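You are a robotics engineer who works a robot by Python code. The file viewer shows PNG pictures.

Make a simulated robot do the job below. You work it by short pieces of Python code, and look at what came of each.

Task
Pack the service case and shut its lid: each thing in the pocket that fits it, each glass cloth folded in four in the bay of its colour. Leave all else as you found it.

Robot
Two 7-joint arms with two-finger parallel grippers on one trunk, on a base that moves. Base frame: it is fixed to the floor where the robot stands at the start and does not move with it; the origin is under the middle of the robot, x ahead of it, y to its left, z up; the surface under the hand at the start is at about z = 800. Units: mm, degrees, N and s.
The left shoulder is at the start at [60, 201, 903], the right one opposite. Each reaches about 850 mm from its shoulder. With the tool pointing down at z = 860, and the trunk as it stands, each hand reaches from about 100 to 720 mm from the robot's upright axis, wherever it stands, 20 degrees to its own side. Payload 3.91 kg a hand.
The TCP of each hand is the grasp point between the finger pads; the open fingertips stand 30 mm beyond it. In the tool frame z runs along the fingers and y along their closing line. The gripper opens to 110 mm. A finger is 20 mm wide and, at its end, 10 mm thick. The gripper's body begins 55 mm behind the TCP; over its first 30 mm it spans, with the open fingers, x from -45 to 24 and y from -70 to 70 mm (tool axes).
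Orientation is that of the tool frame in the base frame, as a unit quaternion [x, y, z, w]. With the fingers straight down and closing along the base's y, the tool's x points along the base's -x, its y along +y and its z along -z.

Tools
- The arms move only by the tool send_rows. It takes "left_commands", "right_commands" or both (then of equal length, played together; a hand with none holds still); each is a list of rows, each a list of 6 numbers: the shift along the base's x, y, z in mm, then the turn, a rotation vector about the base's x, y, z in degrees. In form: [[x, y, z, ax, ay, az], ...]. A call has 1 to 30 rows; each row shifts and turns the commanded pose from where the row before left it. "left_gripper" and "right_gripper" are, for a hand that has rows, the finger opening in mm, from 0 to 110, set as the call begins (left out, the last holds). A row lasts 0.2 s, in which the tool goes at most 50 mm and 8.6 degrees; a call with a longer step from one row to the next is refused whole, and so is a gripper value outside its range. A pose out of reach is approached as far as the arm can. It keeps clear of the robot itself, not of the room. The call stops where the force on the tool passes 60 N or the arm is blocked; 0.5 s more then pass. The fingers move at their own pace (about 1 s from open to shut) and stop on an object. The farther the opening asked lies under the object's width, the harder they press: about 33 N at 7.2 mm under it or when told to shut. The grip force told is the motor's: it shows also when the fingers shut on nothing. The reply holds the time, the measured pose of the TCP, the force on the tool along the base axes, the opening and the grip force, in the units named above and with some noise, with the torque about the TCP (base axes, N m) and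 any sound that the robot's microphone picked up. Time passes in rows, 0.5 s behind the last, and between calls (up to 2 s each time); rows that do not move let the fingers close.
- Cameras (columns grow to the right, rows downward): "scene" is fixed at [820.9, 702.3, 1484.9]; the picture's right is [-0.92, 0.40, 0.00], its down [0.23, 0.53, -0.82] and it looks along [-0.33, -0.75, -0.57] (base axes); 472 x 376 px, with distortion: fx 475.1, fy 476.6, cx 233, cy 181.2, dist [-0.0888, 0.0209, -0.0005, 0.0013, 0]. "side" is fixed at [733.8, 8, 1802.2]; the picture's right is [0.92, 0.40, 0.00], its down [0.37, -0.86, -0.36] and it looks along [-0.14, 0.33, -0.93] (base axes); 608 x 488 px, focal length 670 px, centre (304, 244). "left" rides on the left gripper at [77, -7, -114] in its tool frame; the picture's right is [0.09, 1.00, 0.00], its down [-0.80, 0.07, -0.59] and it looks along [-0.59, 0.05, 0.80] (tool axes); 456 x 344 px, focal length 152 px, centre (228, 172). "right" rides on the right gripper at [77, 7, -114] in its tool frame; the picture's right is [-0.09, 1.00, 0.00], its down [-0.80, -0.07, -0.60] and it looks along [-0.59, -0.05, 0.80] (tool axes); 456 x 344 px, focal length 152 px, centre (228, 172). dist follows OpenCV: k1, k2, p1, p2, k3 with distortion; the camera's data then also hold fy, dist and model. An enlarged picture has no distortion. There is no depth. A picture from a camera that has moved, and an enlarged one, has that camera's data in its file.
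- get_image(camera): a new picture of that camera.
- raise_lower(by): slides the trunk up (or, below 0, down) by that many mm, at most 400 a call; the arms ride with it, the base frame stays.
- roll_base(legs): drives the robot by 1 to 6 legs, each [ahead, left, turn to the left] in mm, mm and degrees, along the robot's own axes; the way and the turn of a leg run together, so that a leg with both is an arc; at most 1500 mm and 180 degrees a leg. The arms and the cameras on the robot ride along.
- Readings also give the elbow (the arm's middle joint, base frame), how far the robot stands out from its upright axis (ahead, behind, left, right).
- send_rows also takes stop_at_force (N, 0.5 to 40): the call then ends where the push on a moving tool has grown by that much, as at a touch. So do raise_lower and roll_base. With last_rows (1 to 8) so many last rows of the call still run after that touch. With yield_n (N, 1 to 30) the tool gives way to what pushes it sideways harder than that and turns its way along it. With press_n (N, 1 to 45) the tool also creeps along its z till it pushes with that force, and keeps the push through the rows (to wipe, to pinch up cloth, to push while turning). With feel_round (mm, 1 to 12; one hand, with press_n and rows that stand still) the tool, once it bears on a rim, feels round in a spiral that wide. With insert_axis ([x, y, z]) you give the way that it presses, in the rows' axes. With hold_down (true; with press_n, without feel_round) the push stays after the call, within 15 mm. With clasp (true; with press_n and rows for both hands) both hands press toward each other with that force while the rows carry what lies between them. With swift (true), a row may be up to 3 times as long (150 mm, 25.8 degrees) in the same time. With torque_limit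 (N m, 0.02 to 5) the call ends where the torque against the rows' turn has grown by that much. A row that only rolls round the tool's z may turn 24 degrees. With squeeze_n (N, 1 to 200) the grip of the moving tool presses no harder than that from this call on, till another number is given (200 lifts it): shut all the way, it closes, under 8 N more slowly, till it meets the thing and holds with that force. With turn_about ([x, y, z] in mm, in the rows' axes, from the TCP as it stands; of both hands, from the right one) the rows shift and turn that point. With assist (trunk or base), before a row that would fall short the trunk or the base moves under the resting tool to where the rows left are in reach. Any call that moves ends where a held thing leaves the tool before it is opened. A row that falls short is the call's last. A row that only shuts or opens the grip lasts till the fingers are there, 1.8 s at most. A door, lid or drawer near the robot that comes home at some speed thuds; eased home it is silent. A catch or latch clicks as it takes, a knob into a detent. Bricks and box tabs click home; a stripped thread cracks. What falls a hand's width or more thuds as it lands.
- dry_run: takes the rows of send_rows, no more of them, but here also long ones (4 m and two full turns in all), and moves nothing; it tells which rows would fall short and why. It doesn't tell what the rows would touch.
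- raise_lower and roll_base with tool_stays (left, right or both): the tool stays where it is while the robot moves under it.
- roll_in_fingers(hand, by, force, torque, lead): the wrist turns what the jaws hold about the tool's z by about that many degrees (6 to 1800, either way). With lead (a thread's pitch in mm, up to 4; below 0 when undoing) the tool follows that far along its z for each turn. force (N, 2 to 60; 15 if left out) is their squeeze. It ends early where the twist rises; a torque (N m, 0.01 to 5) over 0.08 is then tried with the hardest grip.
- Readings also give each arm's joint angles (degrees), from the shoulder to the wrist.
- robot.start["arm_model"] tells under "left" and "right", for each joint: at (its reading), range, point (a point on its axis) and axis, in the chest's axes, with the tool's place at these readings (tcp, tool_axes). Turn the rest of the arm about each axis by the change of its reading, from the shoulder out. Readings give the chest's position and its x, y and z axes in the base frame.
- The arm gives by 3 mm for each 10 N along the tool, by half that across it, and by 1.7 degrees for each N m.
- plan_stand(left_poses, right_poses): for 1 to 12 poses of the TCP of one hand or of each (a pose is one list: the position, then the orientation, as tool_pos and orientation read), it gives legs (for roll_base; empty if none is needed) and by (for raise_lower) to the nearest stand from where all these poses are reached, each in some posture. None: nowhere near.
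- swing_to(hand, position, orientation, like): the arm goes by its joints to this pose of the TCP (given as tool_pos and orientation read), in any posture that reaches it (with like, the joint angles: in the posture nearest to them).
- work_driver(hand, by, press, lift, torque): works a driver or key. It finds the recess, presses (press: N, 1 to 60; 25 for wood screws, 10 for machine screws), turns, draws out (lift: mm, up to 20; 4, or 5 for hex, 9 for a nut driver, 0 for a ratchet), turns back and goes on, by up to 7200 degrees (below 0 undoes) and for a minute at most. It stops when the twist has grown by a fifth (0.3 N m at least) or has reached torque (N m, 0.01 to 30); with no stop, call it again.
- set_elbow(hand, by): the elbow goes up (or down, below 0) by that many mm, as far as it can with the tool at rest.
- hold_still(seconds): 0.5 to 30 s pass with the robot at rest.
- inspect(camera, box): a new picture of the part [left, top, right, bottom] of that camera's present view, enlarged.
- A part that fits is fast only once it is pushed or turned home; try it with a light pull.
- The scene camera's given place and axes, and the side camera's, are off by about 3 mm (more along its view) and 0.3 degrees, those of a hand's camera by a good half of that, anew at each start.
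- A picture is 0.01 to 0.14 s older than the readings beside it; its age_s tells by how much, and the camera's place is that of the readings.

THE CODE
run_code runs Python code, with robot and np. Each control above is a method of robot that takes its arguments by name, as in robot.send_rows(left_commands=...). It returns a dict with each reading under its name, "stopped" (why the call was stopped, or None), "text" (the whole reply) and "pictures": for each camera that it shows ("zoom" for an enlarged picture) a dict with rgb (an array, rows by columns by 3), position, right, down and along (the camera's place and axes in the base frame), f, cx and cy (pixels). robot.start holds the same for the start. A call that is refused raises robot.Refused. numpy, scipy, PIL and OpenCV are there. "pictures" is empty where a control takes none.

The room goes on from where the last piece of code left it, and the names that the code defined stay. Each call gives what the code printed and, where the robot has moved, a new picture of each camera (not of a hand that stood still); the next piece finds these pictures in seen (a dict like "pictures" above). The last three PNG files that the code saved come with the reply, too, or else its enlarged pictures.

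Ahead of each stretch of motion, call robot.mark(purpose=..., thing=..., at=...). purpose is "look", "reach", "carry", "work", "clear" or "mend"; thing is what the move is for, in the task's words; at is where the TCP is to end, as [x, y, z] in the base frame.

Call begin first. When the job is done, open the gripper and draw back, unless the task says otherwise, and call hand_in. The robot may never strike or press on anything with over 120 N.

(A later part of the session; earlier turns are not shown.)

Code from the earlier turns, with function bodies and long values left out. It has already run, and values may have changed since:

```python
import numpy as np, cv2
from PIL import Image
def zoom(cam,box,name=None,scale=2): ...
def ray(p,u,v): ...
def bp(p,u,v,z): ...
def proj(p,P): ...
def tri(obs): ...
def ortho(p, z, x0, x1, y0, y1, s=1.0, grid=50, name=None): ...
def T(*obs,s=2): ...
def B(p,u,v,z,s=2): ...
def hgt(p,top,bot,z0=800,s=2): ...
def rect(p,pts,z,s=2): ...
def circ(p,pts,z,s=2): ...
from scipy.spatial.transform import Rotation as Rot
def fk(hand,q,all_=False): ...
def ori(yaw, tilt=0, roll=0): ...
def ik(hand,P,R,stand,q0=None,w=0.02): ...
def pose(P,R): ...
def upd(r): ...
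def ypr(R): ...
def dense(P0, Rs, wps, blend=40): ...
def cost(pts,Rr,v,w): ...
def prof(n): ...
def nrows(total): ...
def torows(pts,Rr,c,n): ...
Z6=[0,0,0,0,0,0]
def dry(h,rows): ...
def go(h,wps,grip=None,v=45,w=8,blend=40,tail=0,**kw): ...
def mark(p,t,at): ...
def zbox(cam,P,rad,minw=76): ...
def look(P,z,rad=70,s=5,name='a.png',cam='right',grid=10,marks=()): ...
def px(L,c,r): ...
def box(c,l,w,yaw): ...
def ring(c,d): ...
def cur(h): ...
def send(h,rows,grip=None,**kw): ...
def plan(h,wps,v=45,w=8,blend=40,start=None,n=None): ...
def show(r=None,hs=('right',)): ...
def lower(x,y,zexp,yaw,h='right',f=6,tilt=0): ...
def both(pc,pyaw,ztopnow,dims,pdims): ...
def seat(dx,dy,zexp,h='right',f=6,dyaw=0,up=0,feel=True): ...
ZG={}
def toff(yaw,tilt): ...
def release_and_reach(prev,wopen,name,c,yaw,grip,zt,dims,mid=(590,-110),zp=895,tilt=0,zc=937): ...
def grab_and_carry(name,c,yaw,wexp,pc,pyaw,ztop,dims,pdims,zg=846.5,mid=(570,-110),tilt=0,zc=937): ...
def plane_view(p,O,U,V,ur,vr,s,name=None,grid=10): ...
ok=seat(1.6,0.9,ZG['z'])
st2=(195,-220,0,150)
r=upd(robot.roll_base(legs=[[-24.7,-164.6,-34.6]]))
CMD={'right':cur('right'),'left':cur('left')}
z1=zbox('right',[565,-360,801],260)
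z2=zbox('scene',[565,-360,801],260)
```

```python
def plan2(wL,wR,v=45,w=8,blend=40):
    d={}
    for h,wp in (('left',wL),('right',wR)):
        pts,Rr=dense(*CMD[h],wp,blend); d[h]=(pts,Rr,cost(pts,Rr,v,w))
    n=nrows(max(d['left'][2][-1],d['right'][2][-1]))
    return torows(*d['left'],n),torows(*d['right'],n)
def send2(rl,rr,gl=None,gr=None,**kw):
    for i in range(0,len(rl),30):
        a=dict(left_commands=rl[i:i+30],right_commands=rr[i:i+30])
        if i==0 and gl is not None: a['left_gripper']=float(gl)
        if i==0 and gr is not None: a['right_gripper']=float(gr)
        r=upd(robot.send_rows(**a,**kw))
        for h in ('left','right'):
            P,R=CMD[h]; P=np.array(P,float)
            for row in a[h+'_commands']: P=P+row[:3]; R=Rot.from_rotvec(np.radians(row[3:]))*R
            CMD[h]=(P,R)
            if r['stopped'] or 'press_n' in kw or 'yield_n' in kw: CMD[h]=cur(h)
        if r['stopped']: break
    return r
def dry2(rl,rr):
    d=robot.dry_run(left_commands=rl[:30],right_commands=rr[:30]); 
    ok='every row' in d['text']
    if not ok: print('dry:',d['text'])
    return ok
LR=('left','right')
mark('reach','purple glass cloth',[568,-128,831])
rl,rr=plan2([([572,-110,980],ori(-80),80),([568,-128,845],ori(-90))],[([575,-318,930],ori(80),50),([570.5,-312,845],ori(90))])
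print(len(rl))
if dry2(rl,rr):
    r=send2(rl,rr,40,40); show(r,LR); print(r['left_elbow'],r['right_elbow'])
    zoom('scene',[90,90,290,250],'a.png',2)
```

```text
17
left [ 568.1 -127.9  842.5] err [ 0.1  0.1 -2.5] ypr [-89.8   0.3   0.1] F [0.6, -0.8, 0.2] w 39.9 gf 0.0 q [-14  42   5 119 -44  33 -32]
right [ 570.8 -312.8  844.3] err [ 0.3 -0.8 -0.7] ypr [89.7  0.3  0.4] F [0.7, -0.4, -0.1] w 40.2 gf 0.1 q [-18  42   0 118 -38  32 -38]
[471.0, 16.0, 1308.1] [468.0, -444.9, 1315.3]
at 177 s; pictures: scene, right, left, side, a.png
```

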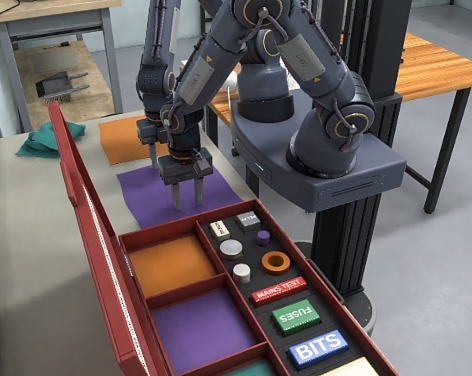

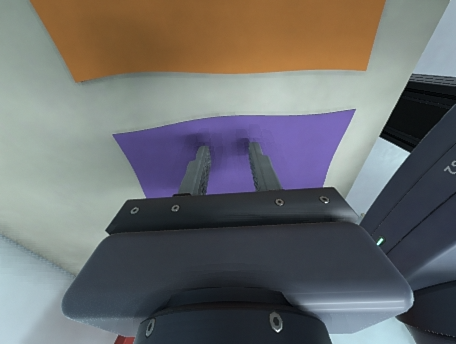

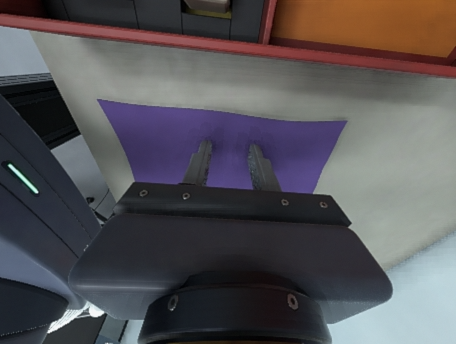

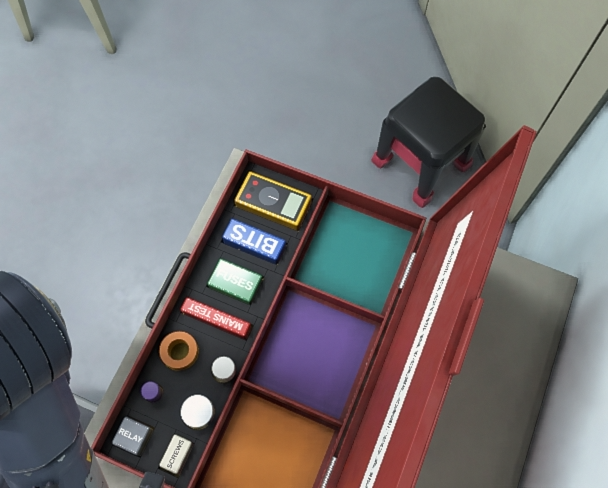

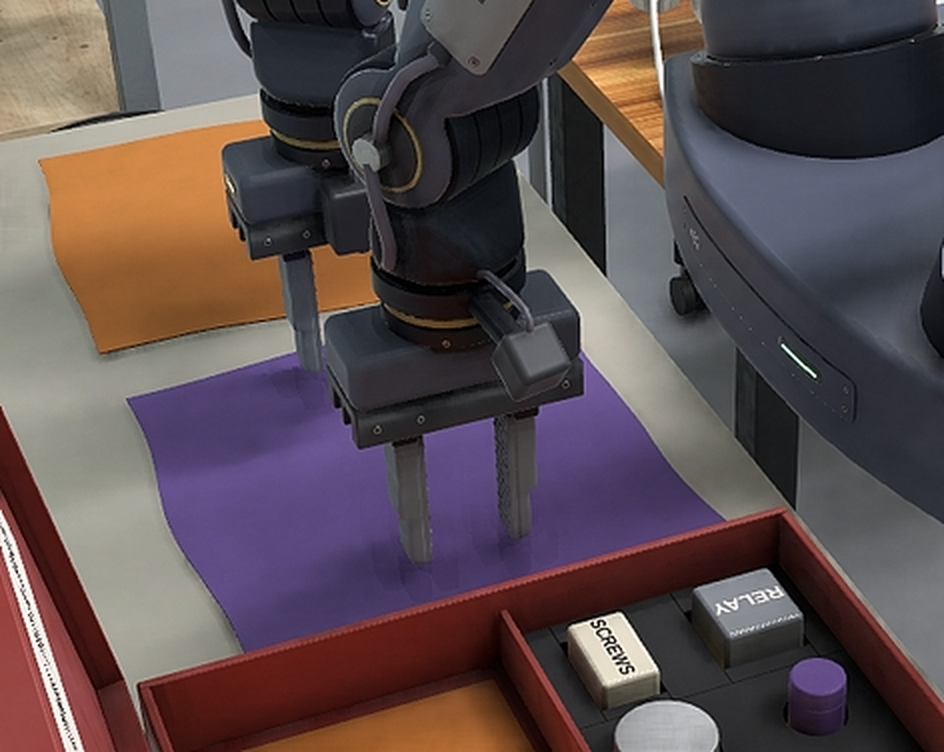

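```python
print(B(seen['right'],113.5,134,801,1),B(seen['right'],356,109,801,1),B(seen['left'],97.5,99,801,1),B(seen['left'],347,121,801,1))
mark('work','purple glass cloth',[568,-128,830])
rl=[[0,0,-5,0,0,0],[0,0,-4,0,0,0],[0,0,-2,0,0,0]]
r=send2(rl,rl); show(r,LR)
r=send2([Z6]*3,[Z6]*3,press_n=7); show(r,LR)
```

```text
[ 692.2 -336.9  801. ] [ 440.4 -339.2  801. ] [441.7 -91.3 801. ] [686.3 -89.8 801. ]
left [ 567.1 -128.4  833.8] err [-0.9 -0.4 -0.2] ypr [-89.7   0.2   0.1] F [0.5, -0.1, -0.1] w 39.9 gf 0.1 q [-14  43   4 119 -45  32 -31]
right [ 572.2 -309.4  833.6] err [ 1.7  2.6 -0.4] ypr [89.7  0.4  0.3] F [0.3, -0.3, -1.5] w 40.2 gf 0.1 q [-18  44  -1 118 -38  30 -37]
left [ 567.4 -129.8  831.3] err [0. 0. 0.] ypr [-89.7   0.3   0.1] F [0.3, -0.4, 7.8] w 39.9 gf 0.0 q [-14  44   4 119 -45  31 -31]
right [ 569.3 -308.8  831.1] err [0. 0. 0.] ypr [90.1  0.1  0.1] F [-0.5, -1.0, 8.5] w 40.2 gf 0.1 q [-18  44  -1 118 -39  30 -37]
at 179 s; pictures: scene, right, left, side
```

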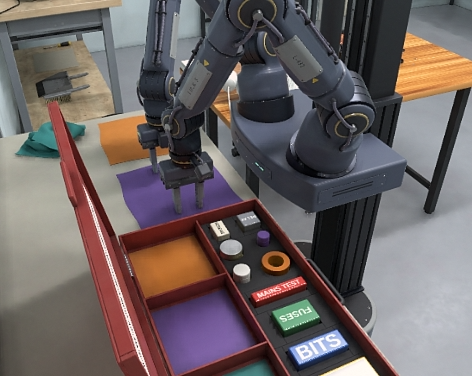

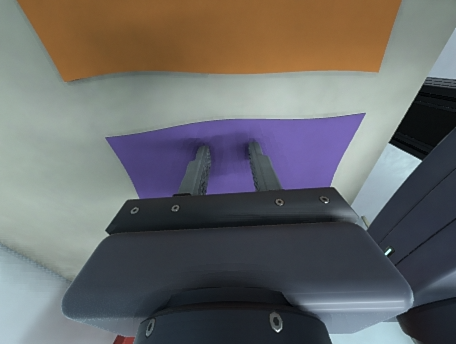

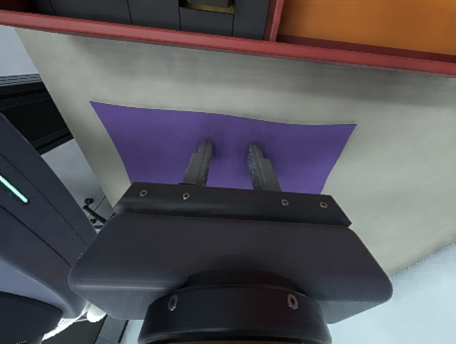

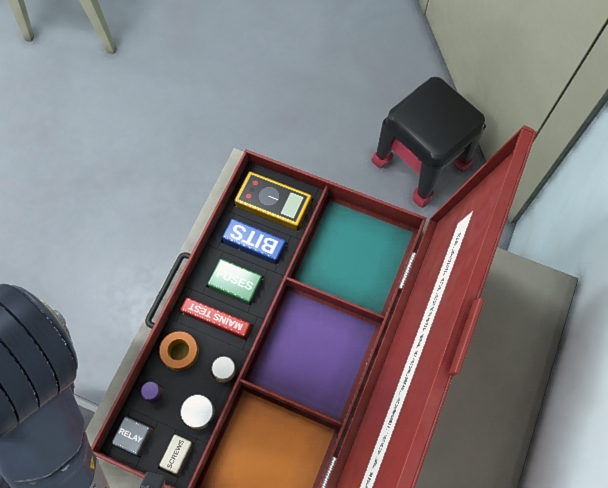

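```python
r=send2([Z6]*8,[Z6]*8,0,0,press_n=7,squeeze_n=28); show(r,LR)
zoom('scene',[105,140,255,250],'a.png',2)
a=zoom('right',[150,95,310,205]); b=zoom('left',[150,85,310,195]); Image.fromarray(np.hstack([a['rgb'],b['rgb']])).save('b.png')
```

```text
left [ 567.7 -129.6  831.2] err [0. 0. 0.] ypr [-89.8   0.2   0.1] F [-0.4, -0.3, 7.8] w 2.0 gf 32.9 q [-14  44   4 119 -45  31 -31]
right [ 570.6 -310.2  831. ] err [0. 0. 0.] ypr [90.1 -0.1  0.5] F [-1.4, 0.4, 7.4] w 2.1 gf 29.7 q [-18  44  -1 118 -39  30 -37]
at 182 s; pictures: scene, right, left, side, a.png, b.png
```

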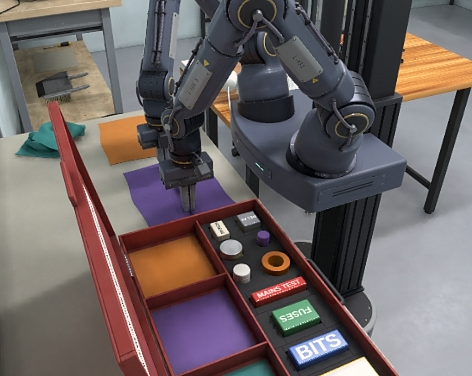

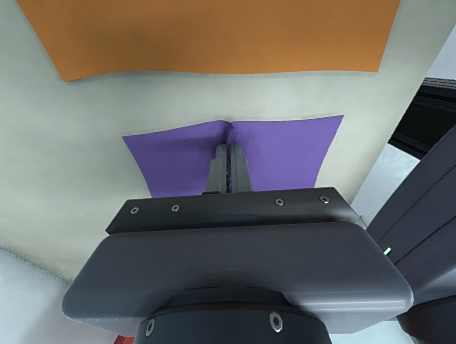

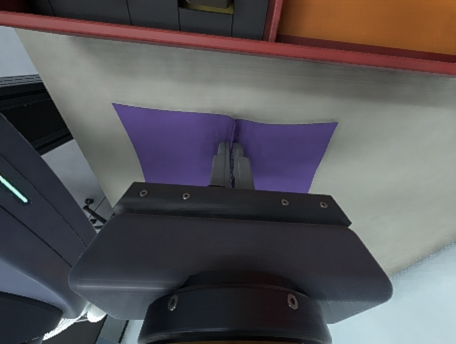

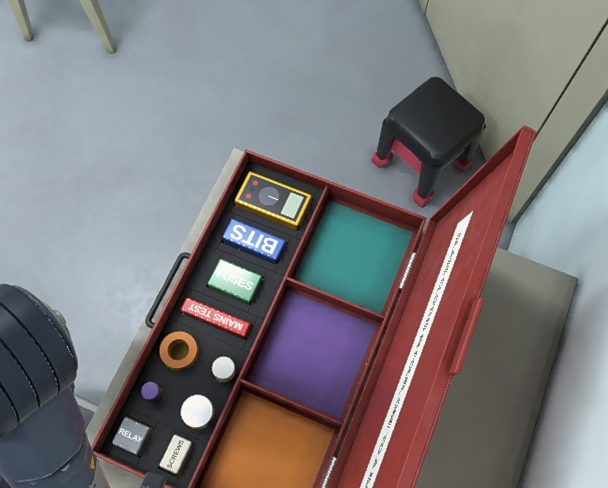

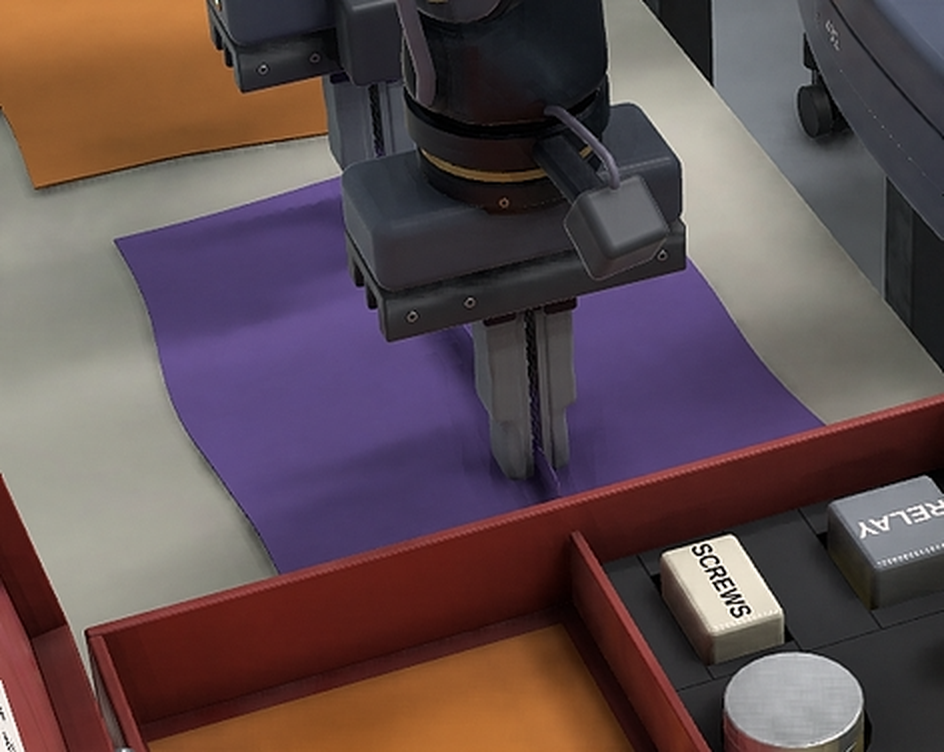

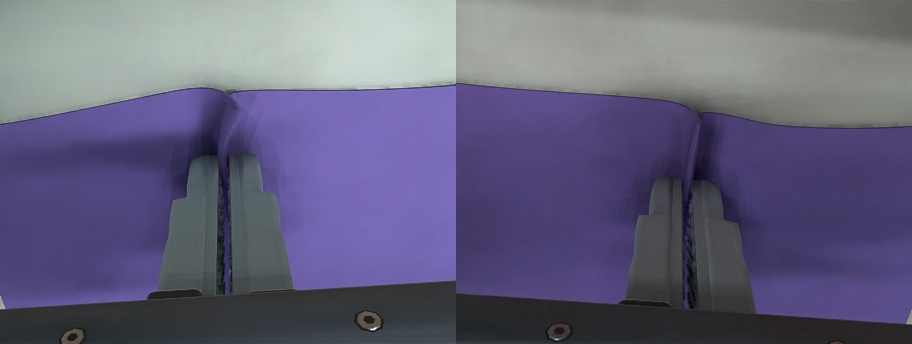

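```python
mark('work','purple glass cloth',[640,-135,960])
rl,rr=plan2([([572,-130,875],None,30),([640,-135,958],None)],[([575,-310.5,875],None,30),([643,-317,958],None)],v=22)
if dry2(rl,rr):
    r=send2(rl,rr); show(r,LR)
    zoom('scene',[90,110,240,250],'a.png',2)
    a=zoom('right',[130,70,330,220]); b=zoom('left',[130,70,330,220]); Image.fromarray(np.hstack([a['rgb'],b['rgb']])).save('b.png')
```

```text
left [ 640.8 -135.   955.4] err [ 0.8  0.  -2.6] ypr [-89.8   0.2   0. ] F [0.2, -1.6, 0.3] w 2.0 gf 32.8 q [-10  34  14 101 -31  58 -48]
right [ 642.4 -316.5  956.9] err [-0.6  0.5 -1.1] ypr [90.3  0.2  0.5] F [0.4, 3.4, -0.7] w 2.0 gf 29.2 q [-13  34   8 100 -28  57 -53]
at 186 s; pictures: scene, right, left, side, a.png, b.png
```

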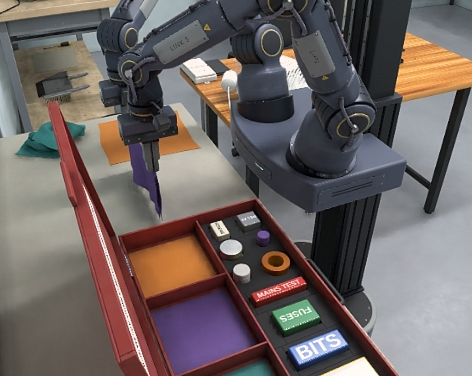

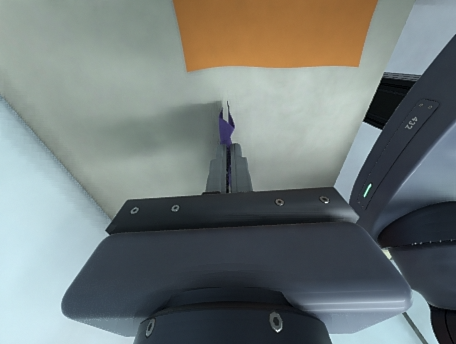

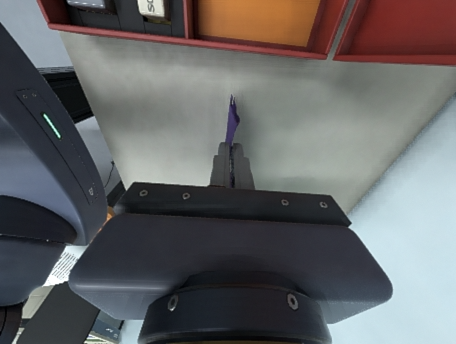

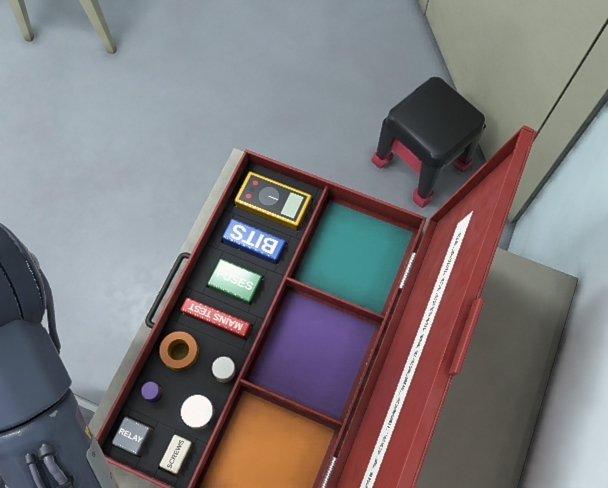

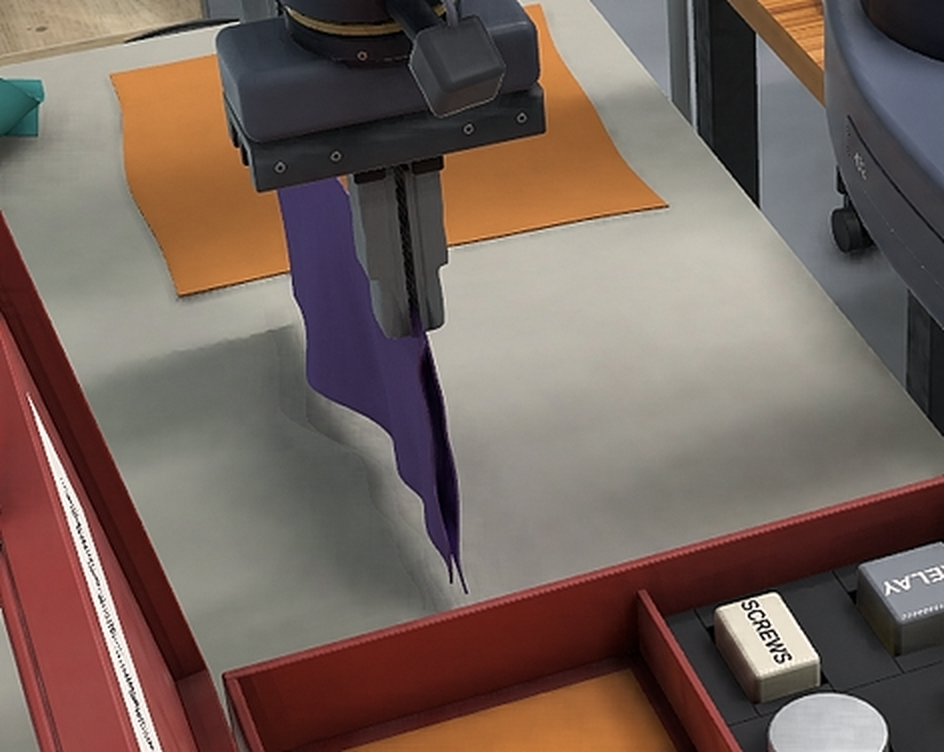

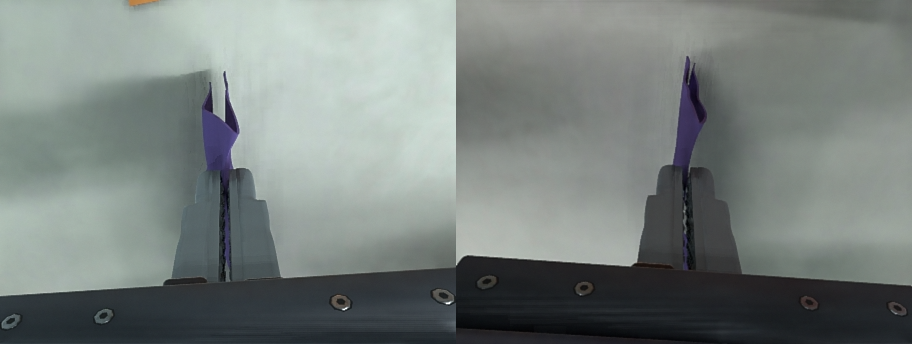

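```python
mark('work','purple glass cloth',[510,-135,838])
rl,rr=plan2([([612,-135.5,928],None,15),([580,-135.5,908],None,15),([510,-135.5,839],None)],[([614,-316,928],None,15),([582,-316,908],None,15),([512,-316,839],None)],v=16)
print(len(rl))
if dry2(rl,rr):
    r=send2(rl,rr); show(r,LR)
    zoom('scene',[105,130,255,250],'a.png',2)
    a=zoom('right',[100,70,330,220]); b=zoom('left',[130,70,360,220]); Image.fromarray(np.hstack([a['rgb'],b['rgb']])).save('b.png')
```

```text
13
left [ 508.2 -135.6  837. ] err [-1.8 -0.1 -2. ] ypr [-89.8   0.1  -0.1] F [-0.3, -0.3, 0.7] w 2.0 gf 32.9 q [-21  41   1 129 -49  26 -20]
right [ 512.3 -315.4  836.6] err [ 0.3  0.6 -2.4] ypr [90.3  0.2  0.4] F [0.6, 0.3, 0.6] w 2.1 gf 29.0 q [-23  40  -4 129 -43  24 -28]
at 190 s; pictures: scene, right, left, side, a.png, b.png
```

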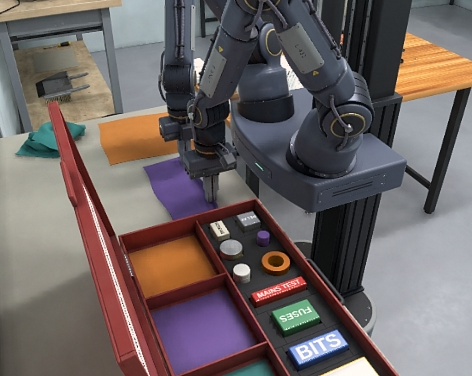

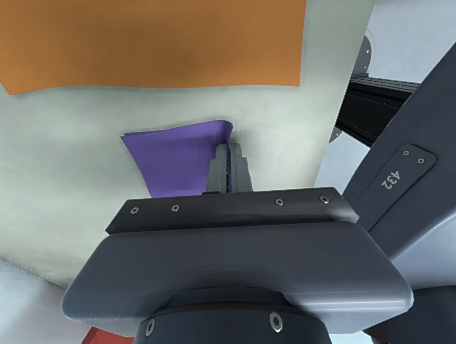

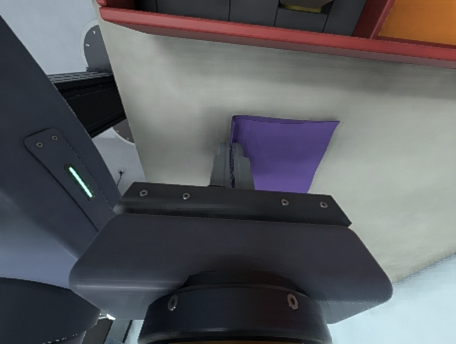

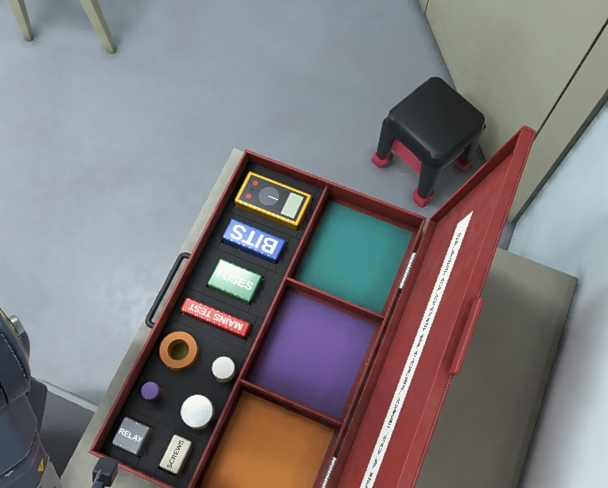

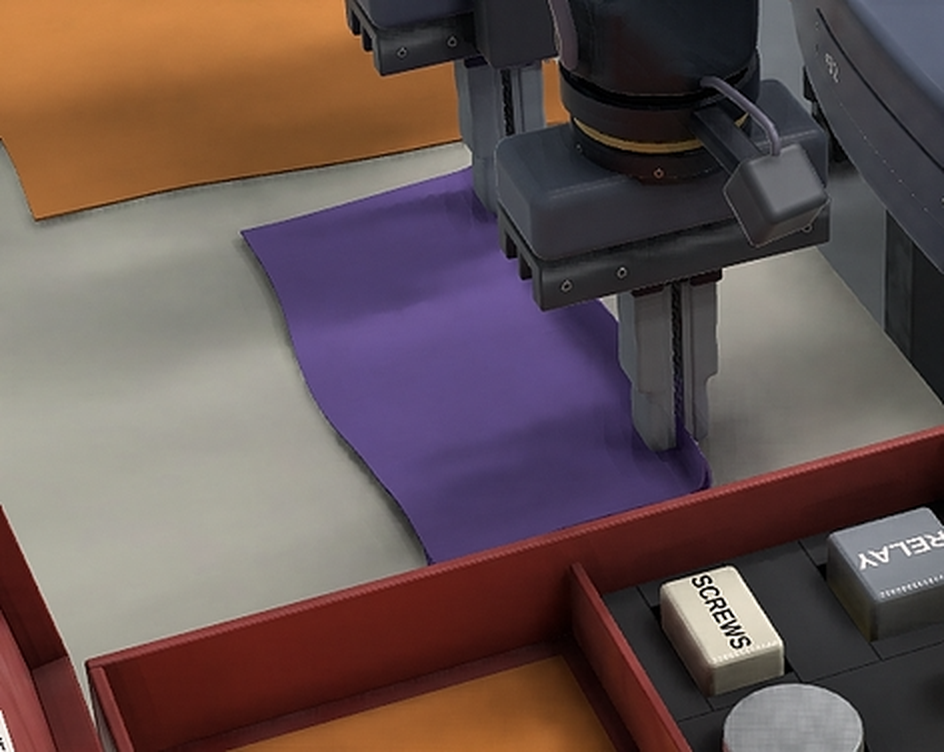

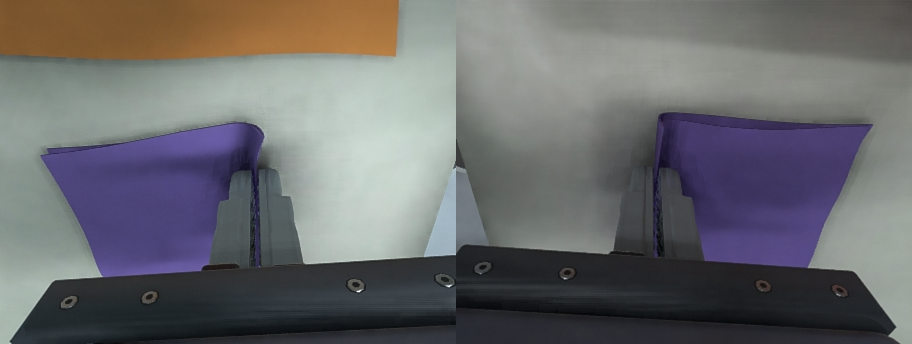

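```python
mark('clear','purple glass cloth',[505,-135,890])
r=send2([Z6],[Z6],40,40)
mark('reach','purple glass cloth',[555,-224,832])
rl,rr=plan2([([505,-136,890],ori(-88),25),([555,-224,895],ori(0))],[([507,-316,895],None,25),([564,-598,900],ori(88))])
print(len(rl))
if dry2(rl,rr):
    r=send2(rl,rr); show(r,LR)
    zoom('scene',[105,130,255,250],'b.png',2)
    L=look([555,-224],802,rad=150,s=3,cam='left',grid=20)
```

```text
14
left [ 553.8 -223.1  893.4] err [-1.2  0.9 -1.6] ypr [-0.4 -0.2  0. ] F [-0.4, 0.5, 0.5] w 40.0 gf 0.0 q [-42  42 -10 112 -16  39  47]
right [ 564.2 -596.9  899.1] err [ 0.2  1.1 -0.9] ypr [87.9  0.3 -0.5] F [-0.4, -1.5, -0.6] w 40.6 gf 0.0 q [ 24  19  -2 113 -26  41 -95]
at 195 s; pictures: scene, right, left, side, b.png, a.png
```

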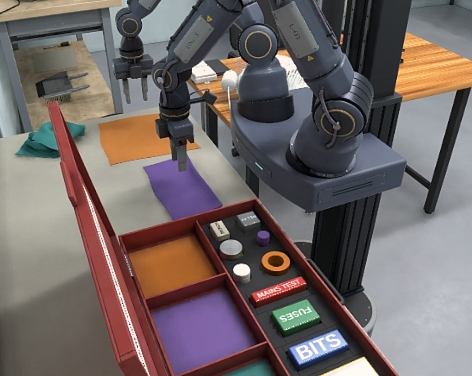

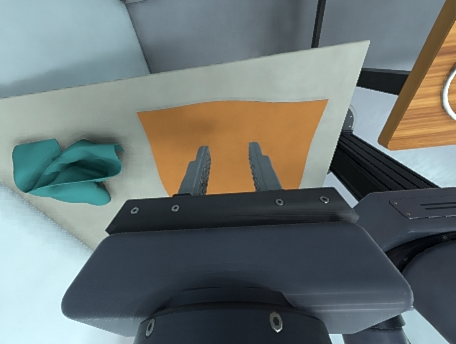

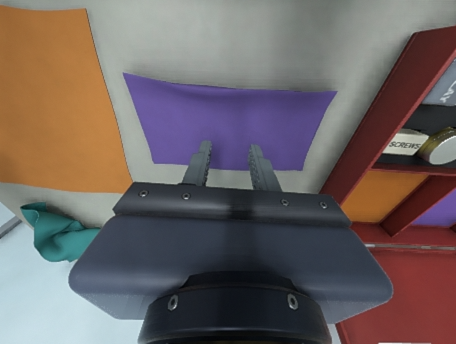

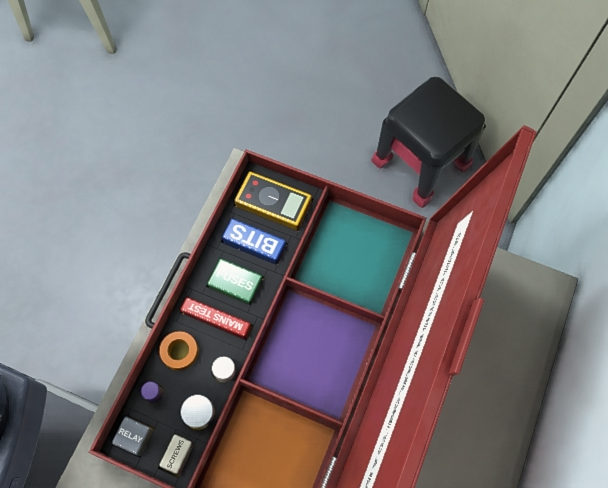

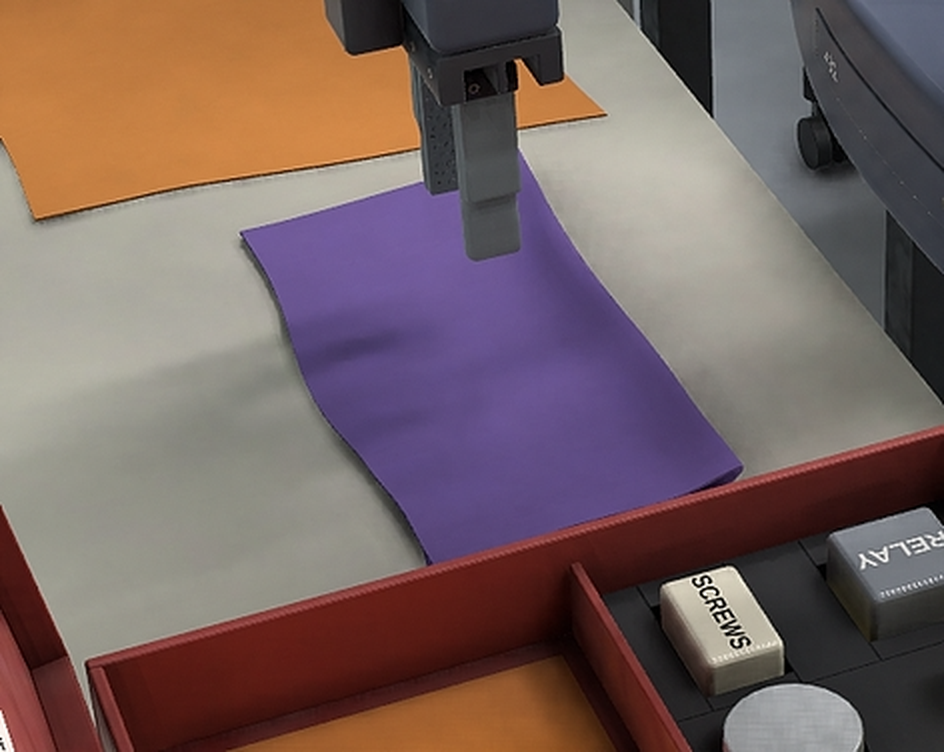

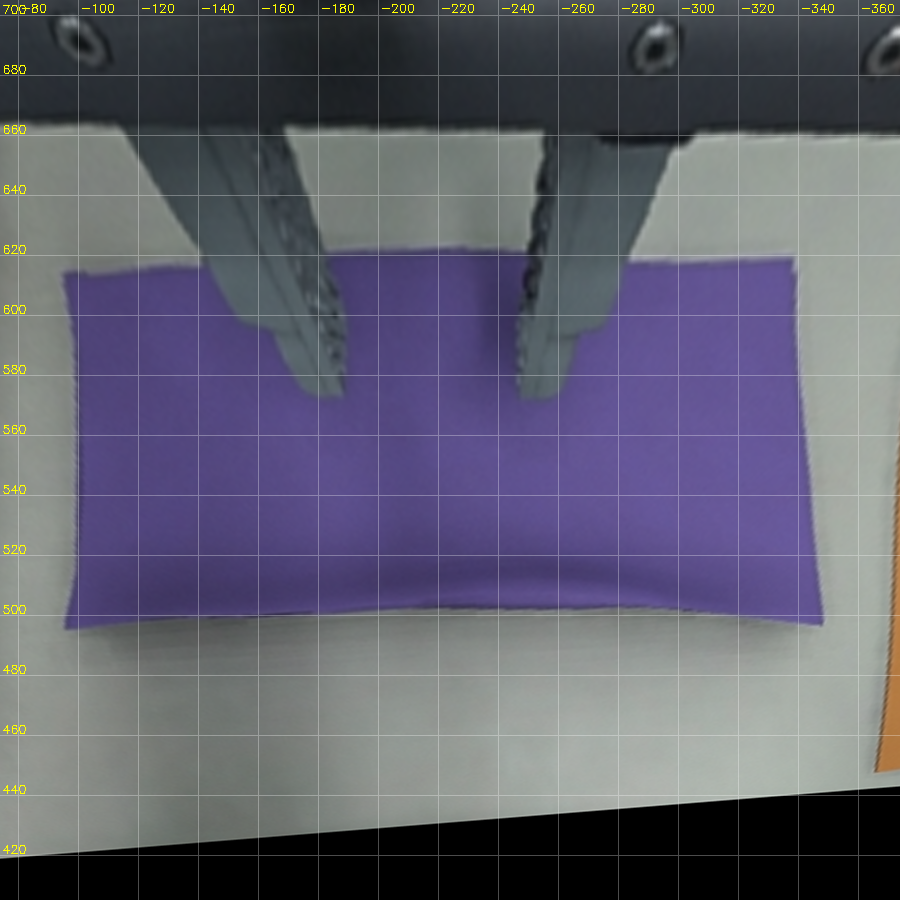

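```python
def pinch(h,x,y,R,z=835,f=7,v=20):
    rows=plan(h,[([x,y,z+12],R,8),([x,y,z],R)],v=v); send(h,rows)
    r=send(h,[Z6]*3,press_n=f); show(r,(h,))
    r=send(h,[Z6]*8,0,press_n=f,squeeze_n=30); show(r,(h,)); return r
mark('work','purple glass cloth',[556,-222.5,832])
r=pinch('left',556,-222.5,ori(0))
zoom('scene',[105,130,255,250],'b.png',2)
L=look([555,-224],802,rad=130,s=3,cam='left',grid=20)
```

```text
left [ 555.2 -220.5  831.2] err [0. 0. 0.] ypr [-0.4 -0.2 -0.1] F [-2.0, -0.4, 10.1] w 40.0 gf 0.0 q [-40  52 -11 112 -17  29  48]
left [ 555.6 -221.4  831.6] err [0. 0. 0.] ypr [-0.2 -0.  -0.2] F [-0.4, -0.9, 7.4] w 2.6 gf 4.7 q [-40  51 -11 112 -17  29  48]
at 203 s; pictures: scene, left, side, b.png, a.png
```

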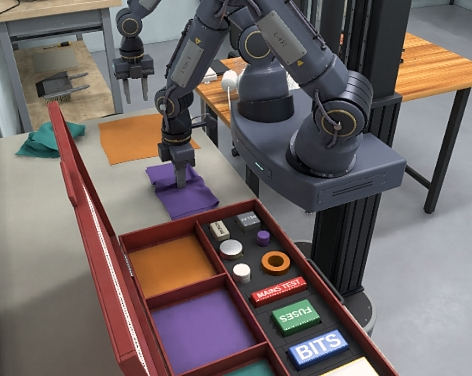

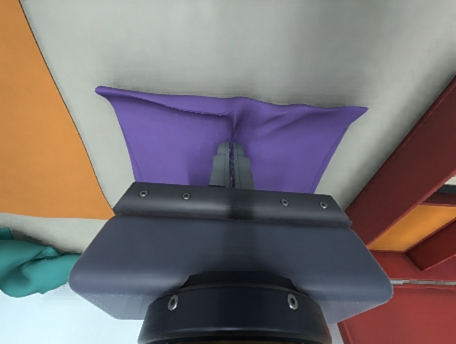

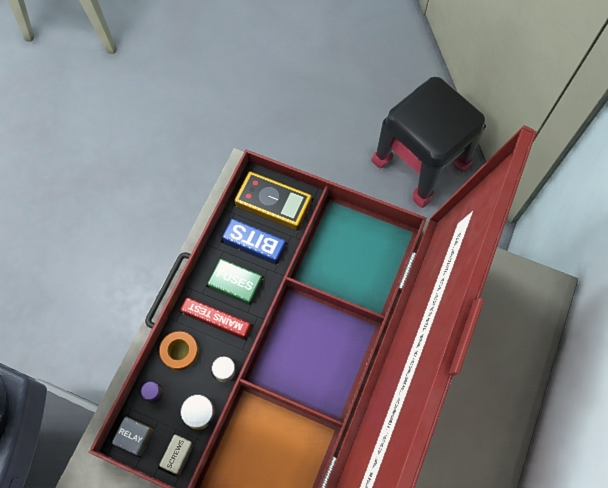

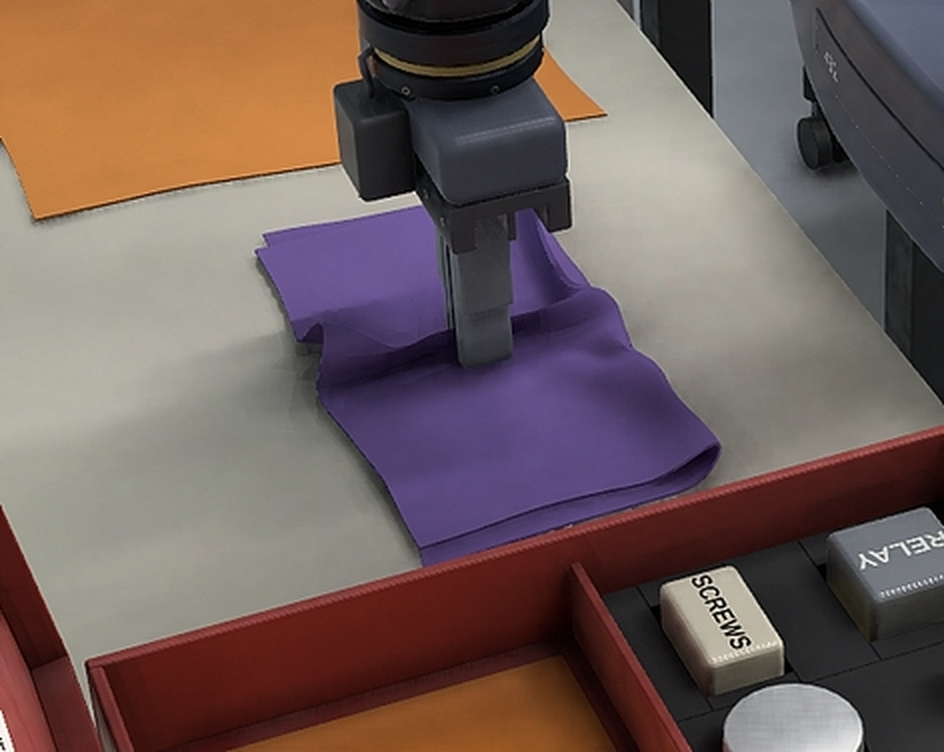

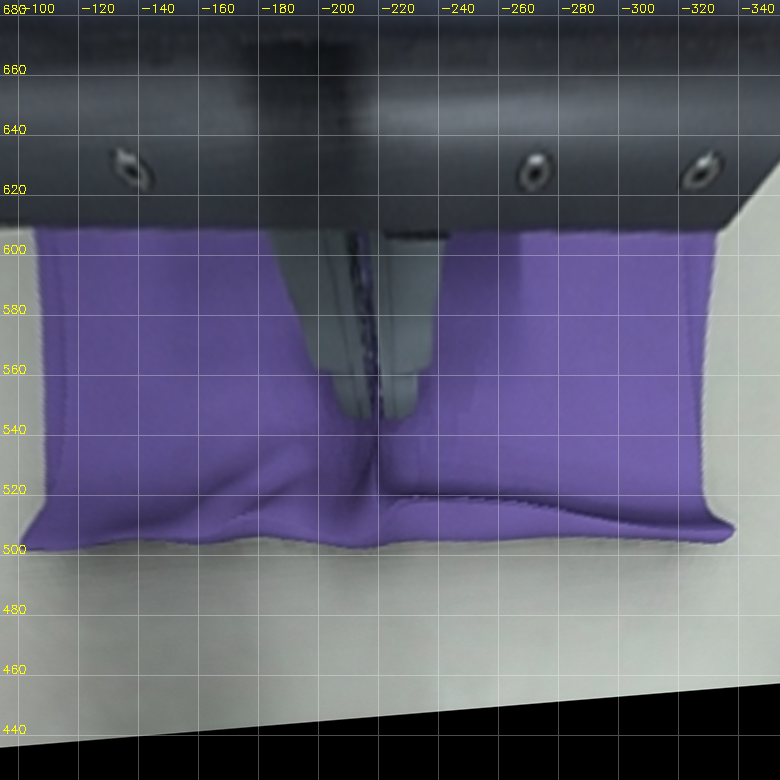

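```python
r=send('left',[Z6]*2,0,squeeze_n=200); show(r,('left',))
if r['left_grasp_force']>20:
    mark('carry','purple glass cloth',[560,-222,900])
    r=go('left',[([558,-221,900],ori(0))],v=15)
    zoom('scene',[105,130,255,250],'b.png',2)
    a=zoom('left',[130,70,330,220],'a.png',2)
```

```text
left [ 555.6 -221.4  831.6] err [0. 0. 0.] ypr [-0.2 -0.  -0.2] F [0.0, -0.5, 7.5] w 2.6 gf 5.0 q [-40  51 -11 112 -17  29  48]
at 204 s; pictures: scene, side
```

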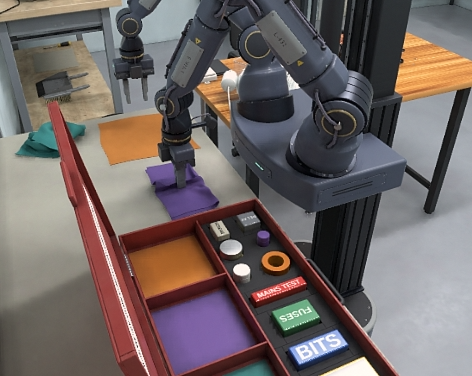

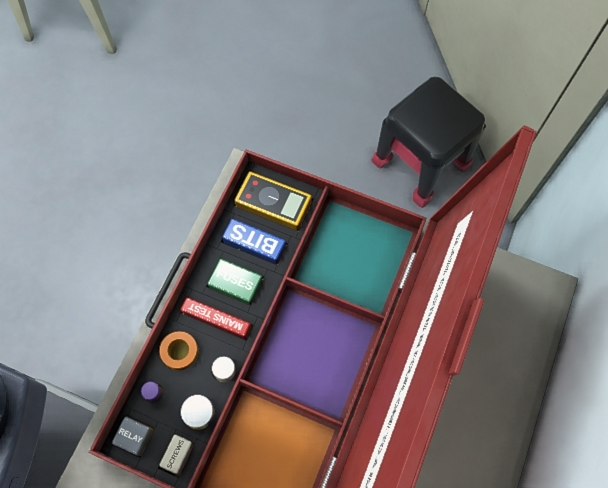

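```python
mark('carry','purple glass cloth',[560,-222,890])
r=go('left',[([557,-221,890],ori(0))],grip=0,v=15)
zoom('scene',[105,130,255,250],'b.png',2)
a=zoom('left',[130,70,330,220],'a.png',2)
```

```text
left [ 557.4 -220.5  886.9] err [ 0.4  0.5 -3.1] ypr [-0.1 -0.2 -0. ] F [0.3, 0.4, -0.4] w 2.7 gf 4.7 q [-42  43 -10 112 -16  38  47]
at 206 s; pictures: scene, left, side, b.png, a.png
```

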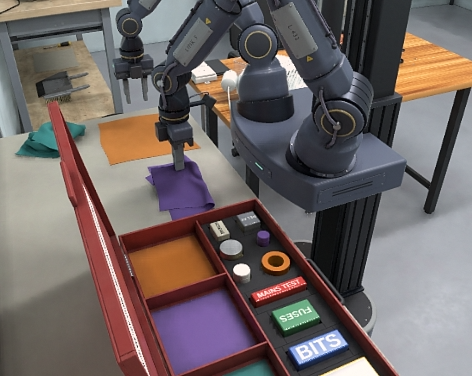

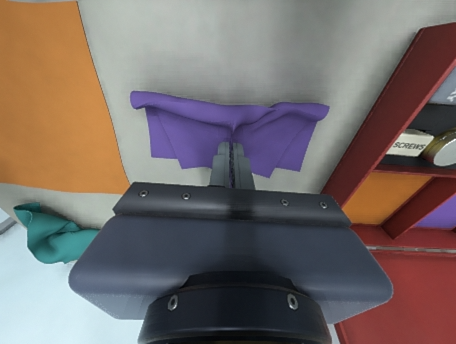

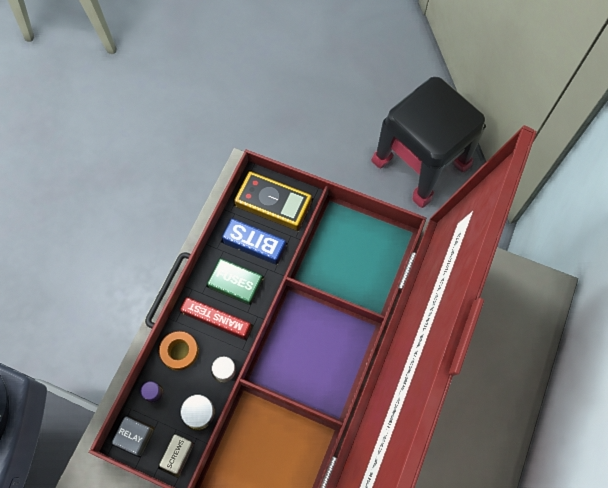

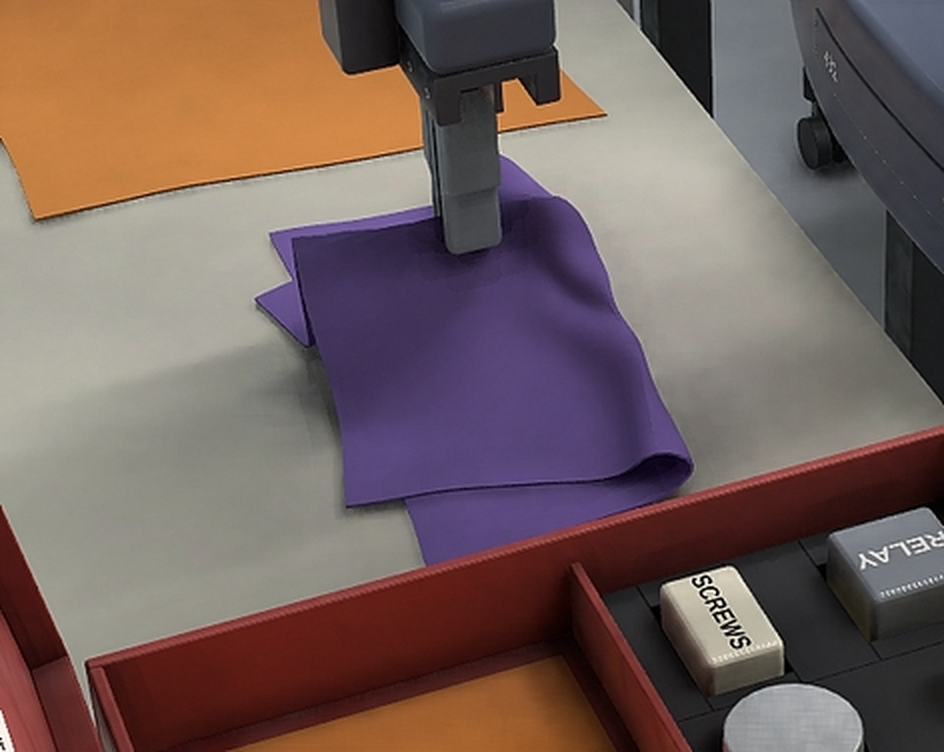

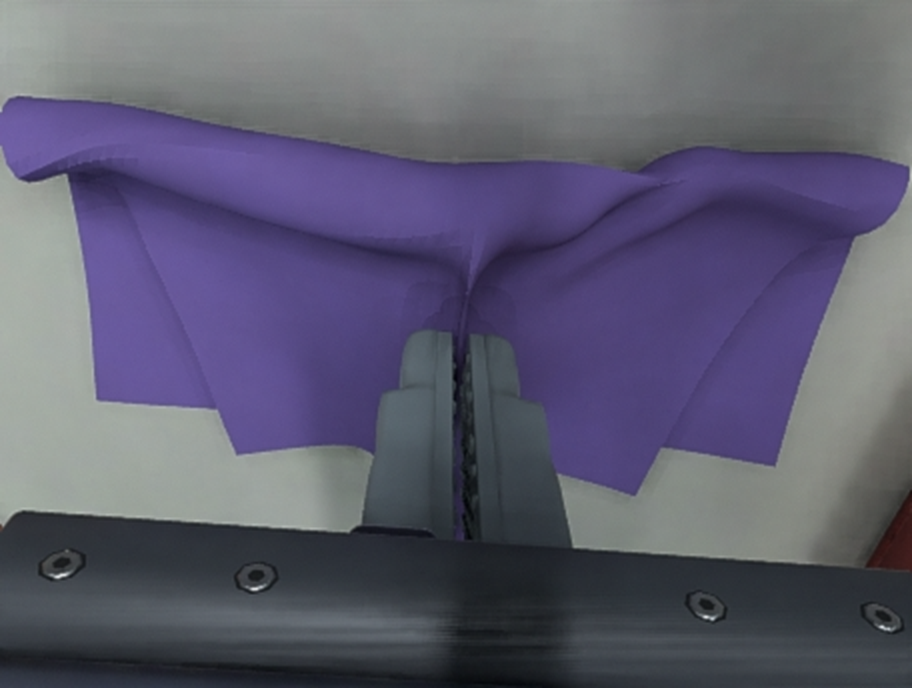

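```python
mark('mend','purple glass cloth',[555,-221,832])
r=go('left',[([555,-221.5,835],ori(0))],v=14)
zoom('scene',[105,130,255,250],'b.png',2)
a=zoom('left',[80,70,380,220],'a.png',2)
```

```text
left [ 554.1 -220.6  833.3] err [-0.9  0.9 -1.7] ypr [-0.1 -0.1 -0.1] F [0.1, 0.9, 6.5] w 2.7 gf 4.7 q [-41  51 -11 112 -17  29  48]
at 207 s; pictures: scene, left, side, b.png, a.png
```

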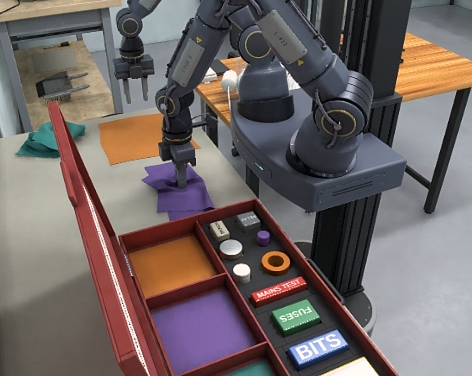

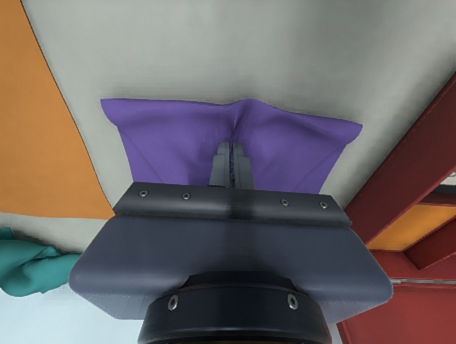

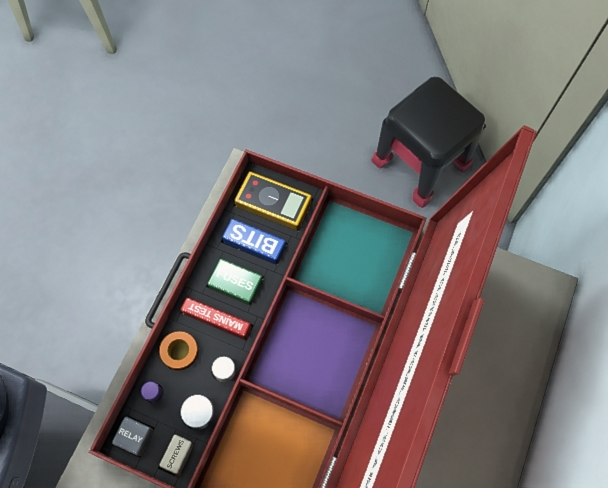

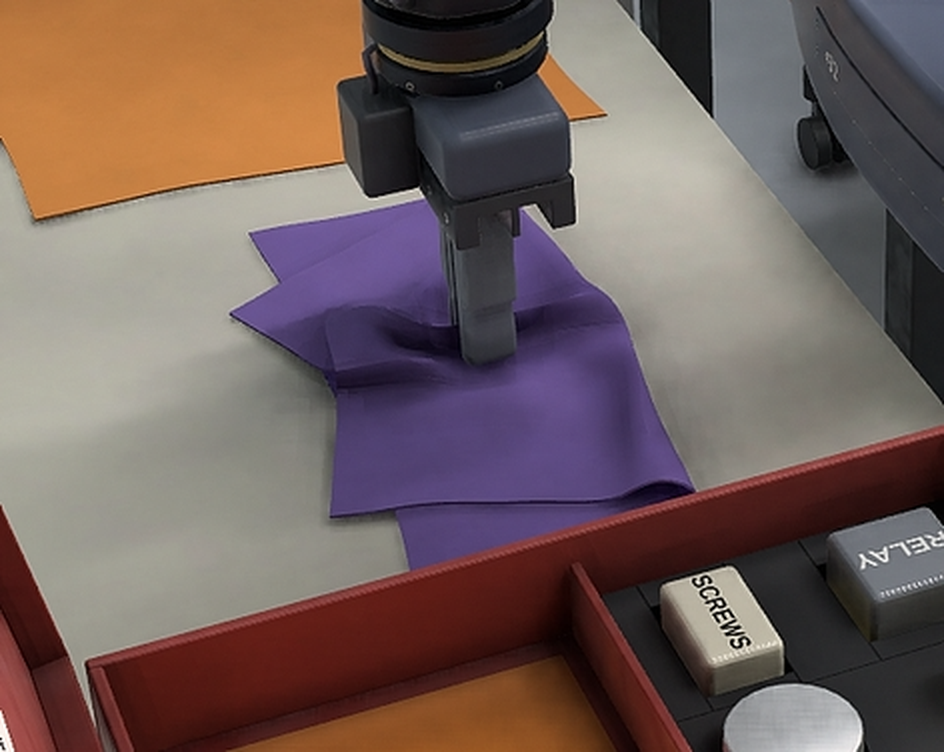

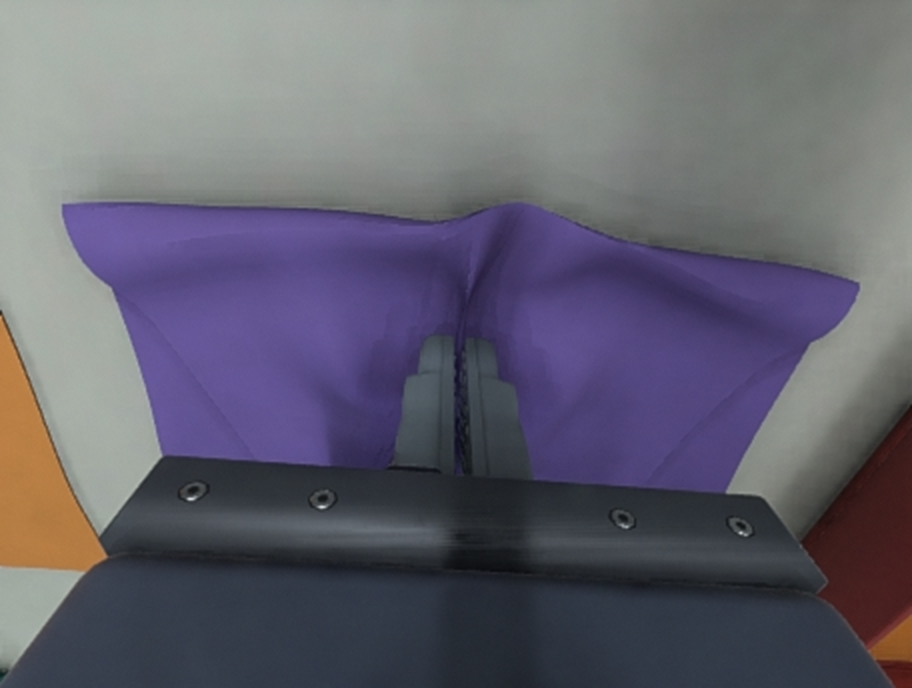

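```python
r=send('left',[Z6]*4,75,press_n=3); show(r,('left',))
zoom('scene',[105,130,255,250],'b.png',2)
a=zoom('left',[80,70,380,220],'a.png',2)
```

```text
left [ 554.  -221.9  831.7] err [0. 0. 0.] ypr [-0.2 -0.2 -0. ] F [-0.5, -0.1, 3.6] w 74.7 gf 0.0 q [-40  51 -11 112 -16  29  48]
at 209 s; pictures: scene, left, side, b.png, a.png
```

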